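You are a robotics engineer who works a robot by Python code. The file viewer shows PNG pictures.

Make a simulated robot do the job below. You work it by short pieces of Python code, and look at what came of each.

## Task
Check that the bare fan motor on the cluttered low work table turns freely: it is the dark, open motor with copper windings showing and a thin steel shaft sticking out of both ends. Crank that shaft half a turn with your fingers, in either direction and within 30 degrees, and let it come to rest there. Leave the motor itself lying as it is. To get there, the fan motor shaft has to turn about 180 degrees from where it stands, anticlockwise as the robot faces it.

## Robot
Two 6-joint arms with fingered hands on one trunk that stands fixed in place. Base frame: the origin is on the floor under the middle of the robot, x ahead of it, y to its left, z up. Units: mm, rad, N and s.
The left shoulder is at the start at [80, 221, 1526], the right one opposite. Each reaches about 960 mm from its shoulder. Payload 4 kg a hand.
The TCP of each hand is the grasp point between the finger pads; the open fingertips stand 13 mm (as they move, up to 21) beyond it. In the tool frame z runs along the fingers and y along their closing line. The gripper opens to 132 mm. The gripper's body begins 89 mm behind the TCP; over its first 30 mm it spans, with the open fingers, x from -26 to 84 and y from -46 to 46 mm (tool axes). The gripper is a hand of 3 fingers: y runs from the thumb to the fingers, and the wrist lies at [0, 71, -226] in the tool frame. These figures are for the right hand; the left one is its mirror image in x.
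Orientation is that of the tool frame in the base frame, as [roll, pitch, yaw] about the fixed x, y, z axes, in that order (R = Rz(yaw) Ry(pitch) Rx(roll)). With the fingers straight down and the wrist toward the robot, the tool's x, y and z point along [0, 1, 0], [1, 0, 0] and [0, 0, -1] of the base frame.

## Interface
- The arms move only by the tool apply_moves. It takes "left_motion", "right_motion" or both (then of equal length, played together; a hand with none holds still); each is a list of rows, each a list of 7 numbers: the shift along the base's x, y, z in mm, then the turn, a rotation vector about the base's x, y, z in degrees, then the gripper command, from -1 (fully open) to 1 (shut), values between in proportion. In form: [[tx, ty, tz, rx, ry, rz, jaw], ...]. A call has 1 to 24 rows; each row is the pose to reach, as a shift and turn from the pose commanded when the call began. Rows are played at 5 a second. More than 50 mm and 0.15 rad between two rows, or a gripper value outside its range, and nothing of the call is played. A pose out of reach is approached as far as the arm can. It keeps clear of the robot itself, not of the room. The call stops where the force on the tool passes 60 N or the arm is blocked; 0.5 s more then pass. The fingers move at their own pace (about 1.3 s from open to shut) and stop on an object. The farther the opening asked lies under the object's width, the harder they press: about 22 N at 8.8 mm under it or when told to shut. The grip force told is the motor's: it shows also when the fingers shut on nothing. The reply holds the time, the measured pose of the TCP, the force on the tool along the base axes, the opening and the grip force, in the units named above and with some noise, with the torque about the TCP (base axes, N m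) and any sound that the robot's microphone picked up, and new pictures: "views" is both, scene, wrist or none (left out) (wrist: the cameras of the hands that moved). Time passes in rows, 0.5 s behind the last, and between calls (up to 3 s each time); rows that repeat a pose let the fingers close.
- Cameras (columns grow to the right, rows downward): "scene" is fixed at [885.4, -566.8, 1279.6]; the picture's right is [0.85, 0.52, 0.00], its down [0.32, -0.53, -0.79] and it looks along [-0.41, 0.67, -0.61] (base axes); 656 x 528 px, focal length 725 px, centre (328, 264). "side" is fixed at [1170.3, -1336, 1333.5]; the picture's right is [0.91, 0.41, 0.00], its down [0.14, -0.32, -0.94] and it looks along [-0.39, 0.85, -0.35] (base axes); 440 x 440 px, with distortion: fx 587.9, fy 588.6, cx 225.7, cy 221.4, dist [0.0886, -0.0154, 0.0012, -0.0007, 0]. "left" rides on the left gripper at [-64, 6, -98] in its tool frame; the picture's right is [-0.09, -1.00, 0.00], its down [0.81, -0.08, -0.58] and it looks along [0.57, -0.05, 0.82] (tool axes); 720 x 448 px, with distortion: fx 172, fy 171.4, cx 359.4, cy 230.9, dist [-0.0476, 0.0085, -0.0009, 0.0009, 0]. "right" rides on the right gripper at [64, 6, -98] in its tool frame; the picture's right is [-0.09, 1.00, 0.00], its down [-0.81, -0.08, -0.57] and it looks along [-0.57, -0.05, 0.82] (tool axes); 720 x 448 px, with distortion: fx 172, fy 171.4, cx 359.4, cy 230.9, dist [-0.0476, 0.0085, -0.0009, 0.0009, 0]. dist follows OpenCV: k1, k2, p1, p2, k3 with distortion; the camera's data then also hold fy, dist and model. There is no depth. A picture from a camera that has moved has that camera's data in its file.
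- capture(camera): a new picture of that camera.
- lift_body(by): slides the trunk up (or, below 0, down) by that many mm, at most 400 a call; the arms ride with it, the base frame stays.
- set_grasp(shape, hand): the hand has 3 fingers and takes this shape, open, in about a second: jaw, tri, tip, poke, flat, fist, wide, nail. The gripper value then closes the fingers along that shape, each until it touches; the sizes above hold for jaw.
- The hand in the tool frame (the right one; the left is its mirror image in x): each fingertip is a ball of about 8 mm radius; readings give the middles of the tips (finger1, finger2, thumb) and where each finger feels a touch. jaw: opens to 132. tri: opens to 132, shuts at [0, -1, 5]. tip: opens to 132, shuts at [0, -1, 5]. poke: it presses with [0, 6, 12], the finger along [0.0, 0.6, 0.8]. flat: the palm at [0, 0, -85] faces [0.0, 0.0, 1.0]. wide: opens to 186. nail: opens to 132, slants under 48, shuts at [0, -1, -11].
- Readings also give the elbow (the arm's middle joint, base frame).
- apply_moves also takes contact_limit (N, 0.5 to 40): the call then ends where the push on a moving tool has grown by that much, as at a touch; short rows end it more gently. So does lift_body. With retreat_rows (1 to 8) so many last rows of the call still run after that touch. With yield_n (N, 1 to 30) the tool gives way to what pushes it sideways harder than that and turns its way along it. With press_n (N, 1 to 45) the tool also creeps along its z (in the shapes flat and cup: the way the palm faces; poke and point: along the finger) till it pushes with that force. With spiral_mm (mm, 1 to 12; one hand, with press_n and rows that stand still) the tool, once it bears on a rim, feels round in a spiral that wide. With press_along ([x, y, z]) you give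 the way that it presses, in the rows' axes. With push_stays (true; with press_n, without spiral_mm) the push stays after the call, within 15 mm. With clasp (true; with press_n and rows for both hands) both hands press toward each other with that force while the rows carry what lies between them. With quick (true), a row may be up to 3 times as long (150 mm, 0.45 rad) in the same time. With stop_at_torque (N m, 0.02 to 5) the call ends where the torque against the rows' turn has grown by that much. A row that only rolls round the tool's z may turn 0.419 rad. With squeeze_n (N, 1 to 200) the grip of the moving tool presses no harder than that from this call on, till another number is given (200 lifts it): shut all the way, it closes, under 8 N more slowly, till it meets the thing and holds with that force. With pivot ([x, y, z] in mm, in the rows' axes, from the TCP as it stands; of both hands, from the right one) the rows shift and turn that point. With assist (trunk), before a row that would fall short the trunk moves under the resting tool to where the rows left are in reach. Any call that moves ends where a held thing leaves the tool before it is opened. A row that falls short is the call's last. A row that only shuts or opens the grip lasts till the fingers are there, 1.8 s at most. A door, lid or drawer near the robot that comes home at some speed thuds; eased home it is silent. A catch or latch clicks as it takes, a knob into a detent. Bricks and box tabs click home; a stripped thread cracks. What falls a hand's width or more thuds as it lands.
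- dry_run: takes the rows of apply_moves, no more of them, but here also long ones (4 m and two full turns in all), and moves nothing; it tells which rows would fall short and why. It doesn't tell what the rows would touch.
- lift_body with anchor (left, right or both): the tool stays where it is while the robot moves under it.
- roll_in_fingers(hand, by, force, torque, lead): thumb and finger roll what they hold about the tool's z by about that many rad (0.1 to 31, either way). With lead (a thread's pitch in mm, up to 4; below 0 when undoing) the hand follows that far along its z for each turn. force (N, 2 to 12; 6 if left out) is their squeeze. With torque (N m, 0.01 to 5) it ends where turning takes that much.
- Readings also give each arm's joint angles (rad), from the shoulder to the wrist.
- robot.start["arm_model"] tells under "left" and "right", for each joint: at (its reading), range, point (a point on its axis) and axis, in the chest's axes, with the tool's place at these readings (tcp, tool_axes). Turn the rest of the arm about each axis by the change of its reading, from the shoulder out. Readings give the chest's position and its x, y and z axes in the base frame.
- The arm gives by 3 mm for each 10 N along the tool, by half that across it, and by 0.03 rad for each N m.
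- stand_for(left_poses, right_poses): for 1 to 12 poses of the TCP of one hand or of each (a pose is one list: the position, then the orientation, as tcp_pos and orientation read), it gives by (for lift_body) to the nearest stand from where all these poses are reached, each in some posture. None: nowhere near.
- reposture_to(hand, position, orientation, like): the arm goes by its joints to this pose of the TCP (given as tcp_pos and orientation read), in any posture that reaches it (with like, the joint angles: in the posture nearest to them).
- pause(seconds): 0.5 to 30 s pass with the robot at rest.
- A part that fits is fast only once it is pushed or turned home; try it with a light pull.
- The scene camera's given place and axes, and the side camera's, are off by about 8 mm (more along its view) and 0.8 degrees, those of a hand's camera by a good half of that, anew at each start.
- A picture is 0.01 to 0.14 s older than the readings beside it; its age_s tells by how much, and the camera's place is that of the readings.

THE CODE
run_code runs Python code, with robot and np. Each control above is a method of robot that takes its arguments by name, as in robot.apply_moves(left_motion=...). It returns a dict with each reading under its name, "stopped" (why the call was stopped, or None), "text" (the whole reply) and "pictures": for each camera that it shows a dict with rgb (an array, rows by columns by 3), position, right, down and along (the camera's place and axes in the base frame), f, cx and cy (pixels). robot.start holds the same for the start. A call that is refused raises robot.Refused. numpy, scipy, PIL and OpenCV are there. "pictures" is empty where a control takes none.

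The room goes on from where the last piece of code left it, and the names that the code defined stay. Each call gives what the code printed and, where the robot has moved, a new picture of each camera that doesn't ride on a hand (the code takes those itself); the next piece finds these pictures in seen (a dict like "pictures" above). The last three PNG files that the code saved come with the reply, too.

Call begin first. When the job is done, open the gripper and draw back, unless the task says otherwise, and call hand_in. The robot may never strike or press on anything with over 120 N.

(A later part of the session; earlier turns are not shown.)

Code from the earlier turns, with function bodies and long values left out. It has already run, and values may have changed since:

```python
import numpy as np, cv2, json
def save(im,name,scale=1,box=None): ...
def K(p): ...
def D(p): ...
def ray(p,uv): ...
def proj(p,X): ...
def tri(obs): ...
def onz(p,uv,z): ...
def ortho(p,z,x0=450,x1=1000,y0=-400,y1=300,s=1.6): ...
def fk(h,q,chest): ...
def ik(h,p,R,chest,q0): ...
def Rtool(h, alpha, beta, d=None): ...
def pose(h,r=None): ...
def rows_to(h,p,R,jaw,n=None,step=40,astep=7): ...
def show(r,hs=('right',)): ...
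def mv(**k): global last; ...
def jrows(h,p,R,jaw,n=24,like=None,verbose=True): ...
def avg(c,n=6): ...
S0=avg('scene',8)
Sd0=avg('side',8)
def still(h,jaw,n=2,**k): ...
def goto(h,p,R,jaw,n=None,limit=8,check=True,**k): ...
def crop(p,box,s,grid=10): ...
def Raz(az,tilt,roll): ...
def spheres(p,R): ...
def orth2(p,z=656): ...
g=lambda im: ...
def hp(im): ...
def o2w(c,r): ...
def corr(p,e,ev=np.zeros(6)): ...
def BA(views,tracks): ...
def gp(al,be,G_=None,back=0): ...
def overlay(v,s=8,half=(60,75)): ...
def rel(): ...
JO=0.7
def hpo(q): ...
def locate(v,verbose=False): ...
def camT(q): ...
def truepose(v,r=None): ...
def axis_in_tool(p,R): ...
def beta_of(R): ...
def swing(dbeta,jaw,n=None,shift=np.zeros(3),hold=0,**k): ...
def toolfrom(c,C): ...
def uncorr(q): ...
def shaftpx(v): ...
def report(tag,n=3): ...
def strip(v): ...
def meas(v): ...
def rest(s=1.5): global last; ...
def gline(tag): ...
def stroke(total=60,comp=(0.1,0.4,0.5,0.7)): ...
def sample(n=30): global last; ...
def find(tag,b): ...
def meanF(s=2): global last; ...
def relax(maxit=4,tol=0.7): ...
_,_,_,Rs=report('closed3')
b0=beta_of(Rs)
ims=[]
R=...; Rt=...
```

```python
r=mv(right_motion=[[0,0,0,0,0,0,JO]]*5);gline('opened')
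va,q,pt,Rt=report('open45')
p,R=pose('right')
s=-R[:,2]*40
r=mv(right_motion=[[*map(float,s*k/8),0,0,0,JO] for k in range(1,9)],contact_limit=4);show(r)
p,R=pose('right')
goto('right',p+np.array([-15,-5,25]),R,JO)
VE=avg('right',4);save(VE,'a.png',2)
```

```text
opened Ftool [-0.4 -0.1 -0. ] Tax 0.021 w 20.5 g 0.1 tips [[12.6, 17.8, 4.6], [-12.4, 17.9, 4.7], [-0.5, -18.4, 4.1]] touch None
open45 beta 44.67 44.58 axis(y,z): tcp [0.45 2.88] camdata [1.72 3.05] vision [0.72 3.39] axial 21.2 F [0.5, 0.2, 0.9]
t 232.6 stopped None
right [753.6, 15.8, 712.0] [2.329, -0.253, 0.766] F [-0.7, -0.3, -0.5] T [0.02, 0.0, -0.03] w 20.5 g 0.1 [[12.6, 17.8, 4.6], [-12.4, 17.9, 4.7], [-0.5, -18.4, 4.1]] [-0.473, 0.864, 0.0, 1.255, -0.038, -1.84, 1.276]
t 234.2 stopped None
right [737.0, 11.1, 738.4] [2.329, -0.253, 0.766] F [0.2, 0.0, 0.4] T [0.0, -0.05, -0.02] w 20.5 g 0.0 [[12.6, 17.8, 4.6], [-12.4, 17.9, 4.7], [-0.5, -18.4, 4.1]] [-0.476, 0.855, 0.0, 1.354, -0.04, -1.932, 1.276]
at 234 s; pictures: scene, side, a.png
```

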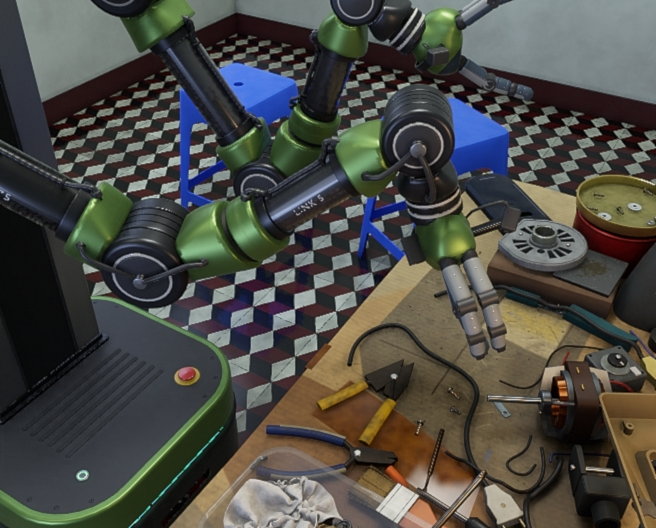

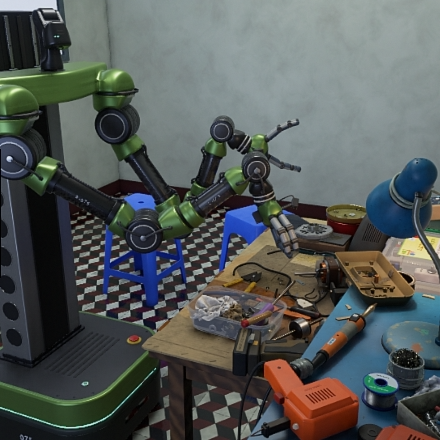

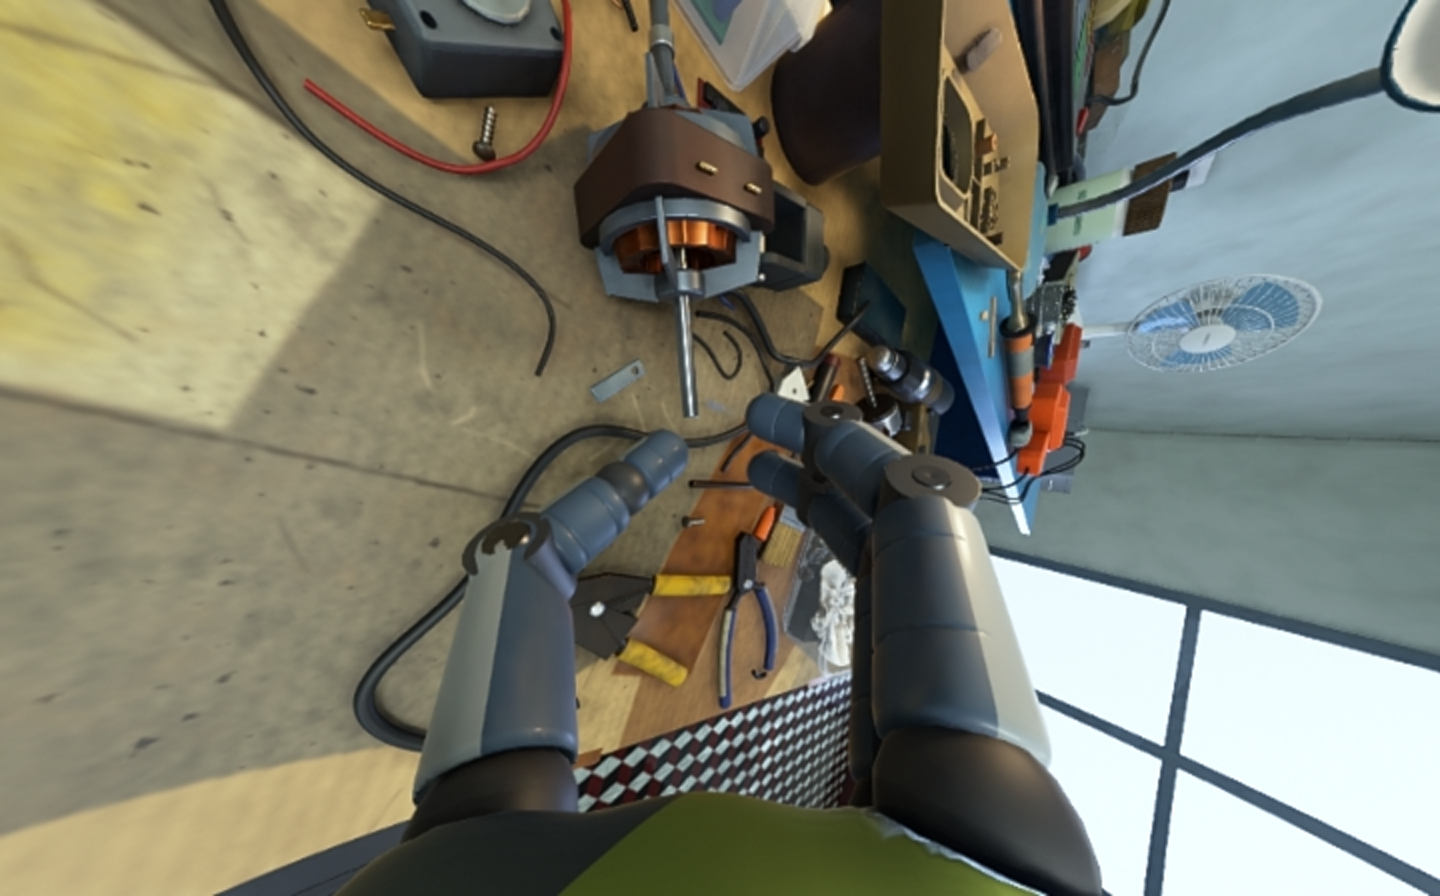

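```python
last=robot.lift_body(by=200);show(last)
for k in range(4):
    try: swing(-15.5,JO,n=6,hold=4,stop_at_torque=0.02) if k%2==0 else swing(15.5,JO,n=6,hold=4,stop_at_torque=0.02);print('free air: no stop')
    except RuntimeError: print('free air: STOPPED')
still('right',-1,6)
last=robot.lift_body(by=200)
rows=jrows('right',np.array([660,-150,1200]),Rtool('right',35,30),-1,12)
t=robot.dry_run(right_motion=rows)['text'];print(t)
if 'fall short' not in t: show(mv(right_motion=rows))
last=robot.pause(seconds=3)
S1=avg('scene',8);Sd1=avg('side',8)
df=np.clip(abs(S1['rgb'].astype(int)-S0['rgb'])*4,0,255)
save(np.hstack([S0['rgb'][150:,230:],S1['rgb'][150:,230:],df[150:,230:]]),'a.png',1.4)
save(np.vstack([crop(S0,(476,350,636,450),7),crop(S1,(476,350,636,450),7)]),'b.png')
df=np.clip(abs(Sd1['rgb'].astype(int)-Sd0['rgb'])*4,0,255)
save(np.hstack([Sd0['rgb'][140:,130:],Sd1['rgb'][140:,130:],df[140:,130:]]),'c.png',1.8)
```

```text
t 237.1 stopped None
right [736.8, 10.8, 938.0] [2.329, -0.253, 0.766] F [0.1, 0.1, -0.7] T [-0.01, 0.01, -0.03] w 20.5 g 0.1 [[12.6, 17.8, 4.6], [-12.4, 17.9, 4.7], [-0.5, -18.4, 4.1]] [-0.478, 0.855, 0.0, 1.354, -0.04, -1.932, 1.278]
t: 237.9
left_tcp_pos: [620.5, 401.3, 1121.2]
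left_orientation: [1.488, 0.003, 1.926]
left_contact_force: [-0.5, 1.6, 0.7]
left_ft_torque: [-0.01, -0.05, 0.0]
left_grip_width: 132.1
left_grasp_force: 0.0
left_shape: jaw
left_fingertips: [[-11.3, 73.6, 5.2], [12.0, 74.5, 5.3], [-0.9, -75.3, 4.2]]
left_joint angles: [0.298, 0.442, 0.0, 2.389, -0.047, -1.871, 0.021]
left_elbow: [267.8, 276.6, 861.6]
right_tcp_pos: [737.6, 12.1, 937.8]
right_orientation: [2.341, -0.252, 0.763]
right_contact_force: [0.1, -0.1, 0.6]
right_ft_torque: [0.0, 0.01, 0.02]
right_grip_width: 20.5
right_grasp_force: 0.1
right_shape: jaw
right_fingertips: [[12.6, 17.8, 4.6], [-12.4, 17.9, 4.7], [-0.5, -18.4, 4.1]]
right_joint angles: [-0.475, 0.862, 0.0, 1.349, -0.028, -1.937, 1.281]
right_elbow: [356.4, -80.9, 965.8]
right joints allow a turn about the tool's z of: [1.745, -0.175]
trunk travel left (down, up): [-436.0, 404.0]
chest position: [3.3, 2.0, 1183.0]
chest axes: [[1.0, 0.0, -0.0031], [0.0, 1.0, -0.0013], [0.0031, 0.0013, 1.0]]
stopped in row 2 (right hand): the torque grew by the amount asked; the commanded pose is now the measured one
free air: STOPPED
t: 238.7
left_tcp_pos: [620.6, 401.0, 1121.4]
left_orientation: [1.486, 0.003, 1.926]
left_contact_force: [-0.8, 0.2, 0.2]
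left_ft_torque: [-0.02, -0.02, 0.0]
left_grip_width: 132.1
left_grasp_force: 0.0
left_shape: jaw
left_fingertips: [[-11.3, 73.6, 5.2], [12.0, 74.5, 5.3], [-0.9, -75.3, 4.2]]
left_joint angles: [0.298, 0.443, 0.0, 2.389, -0.047, -1.871, 0.021]
left_elbow: [266.6, 277.4, 858.0]
right_tcp_pos: [737.6, 11.9, 937.5]
right_orientation: [2.332, -0.248, 0.766]
right_contact_force: [0.5, -0.5, -0.8]
right_ft_torque: [-0.01, -0.03, 0.02]
right_grip_width: 20.5
right_grasp_force: 0.0
right_shape: jaw
right_fingertips: [[12.6, 17.8, 4.6], [-12.4, 17.9, 4.7], [-0.5, -18.4, 4.1]]
right_joint angles: [-0.478, 0.86, 0.0, 1.347, -0.04, -1.936, 1.278]
right_elbow: [351.5, -78.5, 968.2]
right joints allow a turn about the tool's z of: [1.745, -0.175]
trunk travel left (down, up): [-436.0, 404.0]
chest position: [3.4, 1.8, 1183.0]
chest axes: [[1.0, 0.0, -0.0031], [0.0, 1.0, -0.0011], [0.0031, 0.0011, 1.0]]
stopped in row 2 (right hand): the torque grew by the amount asked; the commanded pose is now the measured one
free air: STOPPED
t: 239.6
left_tcp_pos: [620.5, 401.4, 1121.4]
left_orientation: [1.487, 0.003, 1.926]
left_contact_force: [0.8, 0.1, -0.4]
left_ft_torque: [-0.01, 0.0, -0.04]
left_grip_width: 132.1
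left_grasp_force: 0.1
left_shape: jaw
left_fingertips: [[-11.3, 73.6, 5.2], [12.0, 74.5, 5.3], [-0.9, -75.3, 4.2]]
left_joint angles: [0.298, 0.443, 0.0, 2.389, -0.047, -1.873, 0.021]
left_elbow: [266.6, 277.4, 858.0]
right_tcp_pos: [737.2, 12.2, 937.2]
right_orientation: [2.347, -0.251, 0.761]
right_contact_force: [0.6, 0.0, -0.1]
right_ft_torque: [-0.02, -0.01, 0.0]
right_grip_width: 20.5
right_grasp_force: 0.1
right_shape: jaw
right_fingertips: [[12.6, 17.8, 4.6], [-12.4, 17.9, 4.7], [-0.5, -18.4, 4.1]]
right_joint angles: [-0.473, 0.862, 0.0, 1.346, -0.026, -1.937, 1.281]
right_elbow: [356.9, -78.1, 967.8]
right joints allow a turn about the tool's z of: [1.745, -0.175]
trunk travel left (down, up): [-436.0, 404.0]
chest position: [3.3, 2.1, 1183.0]
chest axes: [[1.0, 0.0, -0.003], [0.0, 1.0, -0.0014], [0.003, 0.0014, 1.0]]
stopped in row 2 (right hand): the torque grew by the amount asked; the commanded pose is now the measured one
free air: STOPPED
t: 240.3
left_tcp_pos: [620.7, 400.9, 1121.5]
left_orientation: [1.487, 0.003, 1.922]
left_contact_force: [-0.1, -0.5, 0.4]
left_ft_torque: [0.02, 0.02, 0.01]
left_grip_width: 132.1
left_grasp_force: 0.1
left_shape: jaw
left_fingertips: [[-11.3, 73.6, 5.2], [12.0, 74.5, 5.3], [-0.9, -75.3, 4.2]]
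left_joint angles: [0.297, 0.443, 0.0, 2.389, -0.047, -1.873, 0.021]
left_elbow: [266.6, 277.4, 858.0]
right_tcp_pos: [737.1, 12.1, 937.0]
right_orientation: [2.331, -0.245, 0.768]
right_contact_force: [-0.4, 0.5, 0.1]
right_ft_torque: [-0.01, -0.01, 0.05]
right_grip_width: 20.5
right_grasp_force: 0.1
right_shape: jaw
right_fingertips: [[12.6, 17.8, 4.6], [-12.4, 17.9, 4.7], [-0.5, -18.4, 4.1]]
right_joint angles: [-0.478, 0.86, 0.0, 1.346, -0.04, -1.937, 1.276]
right_elbow: [356.2, -80.9, 967.6]
right joints allow a turn about the tool's z of: [1.745, -0.175]
trunk travel left (down, up): [-436.0, 404.0]
chest position: [3.4, 1.7, 1183.0]
chest axes: [[1.0, 0.0, -0.0032], [0.0, 1.0, -0.001], [0.0032, 0.001, 1.0]]
stopped in row 2 (right hand): the torque grew by the amount asked; the commanded pose is now the measured one
free air: STOPPED
right ik [ 0.05  0.49  0.    2.12  0.76 -2.01  0.97] 1.24 min z 1134.7332492092476
every row is in reach
right fingertips at the last pose, as now bent (base frame): [[701.0, -198.0, 1244.0], [694.0, -214.0, 1228.0], [633.0, -93.0, 1162.0]]
t 248.9 stopped None
right [660.0, -153.1, 1201.0] [2.353, -0.8, 1.137] F [0.4, -0.2, -0.8] T [-0.02, -0.01, -0.01] w 131.6 g 0.2 [[12.3, 73.0, 4.7], [-12.3, 76.1, 4.6], [-0.1, -75.3, 3.6]] [0.052, 0.497, 0.0, 2.124, 0.771, -2.012, 0.981]
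at 252 s; pictures: scene, side, a.png, b.png, c.png
```

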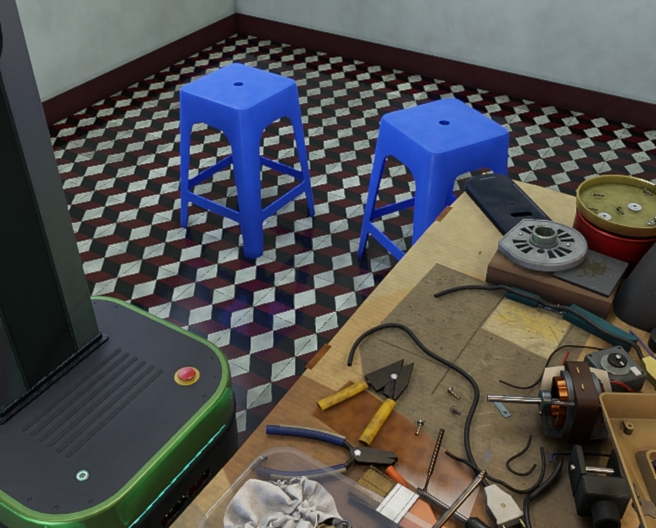

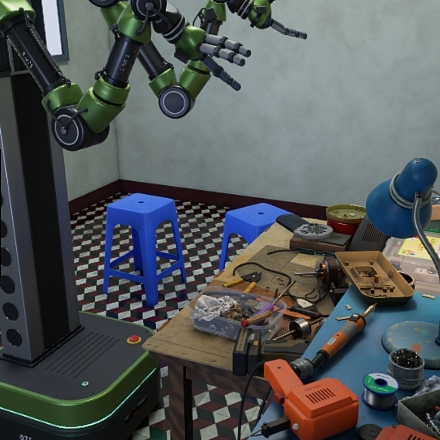

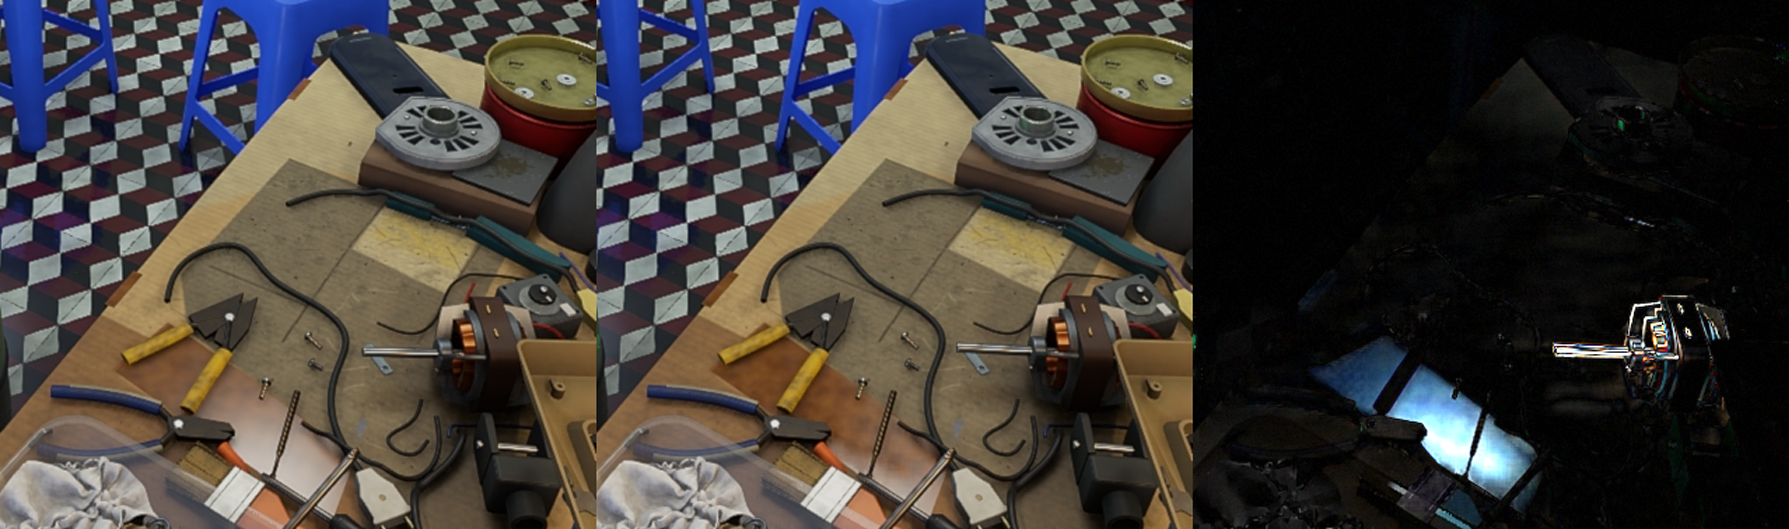

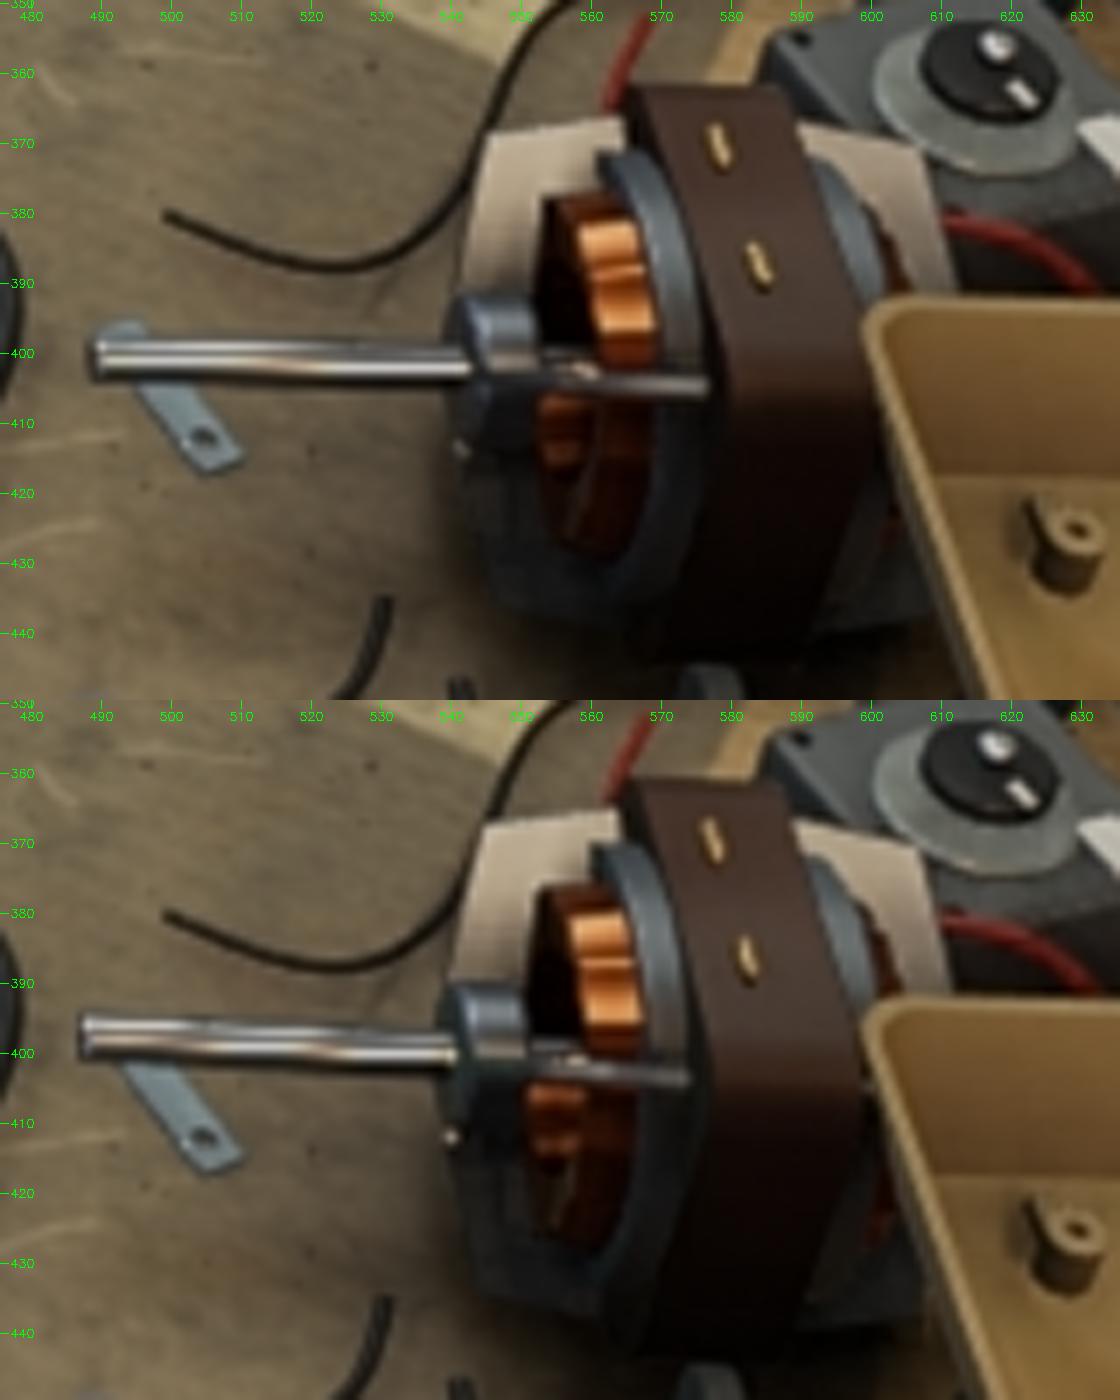

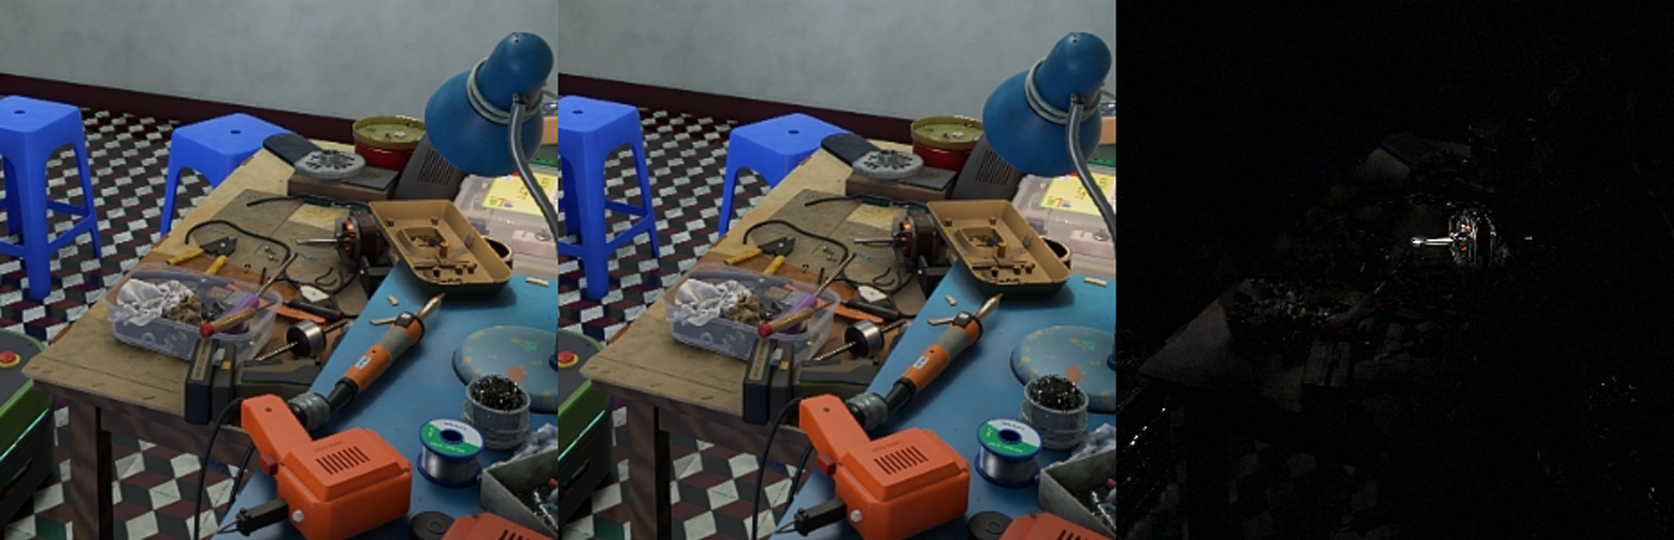

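Request:
hand_in()

```text
Handed in.
```

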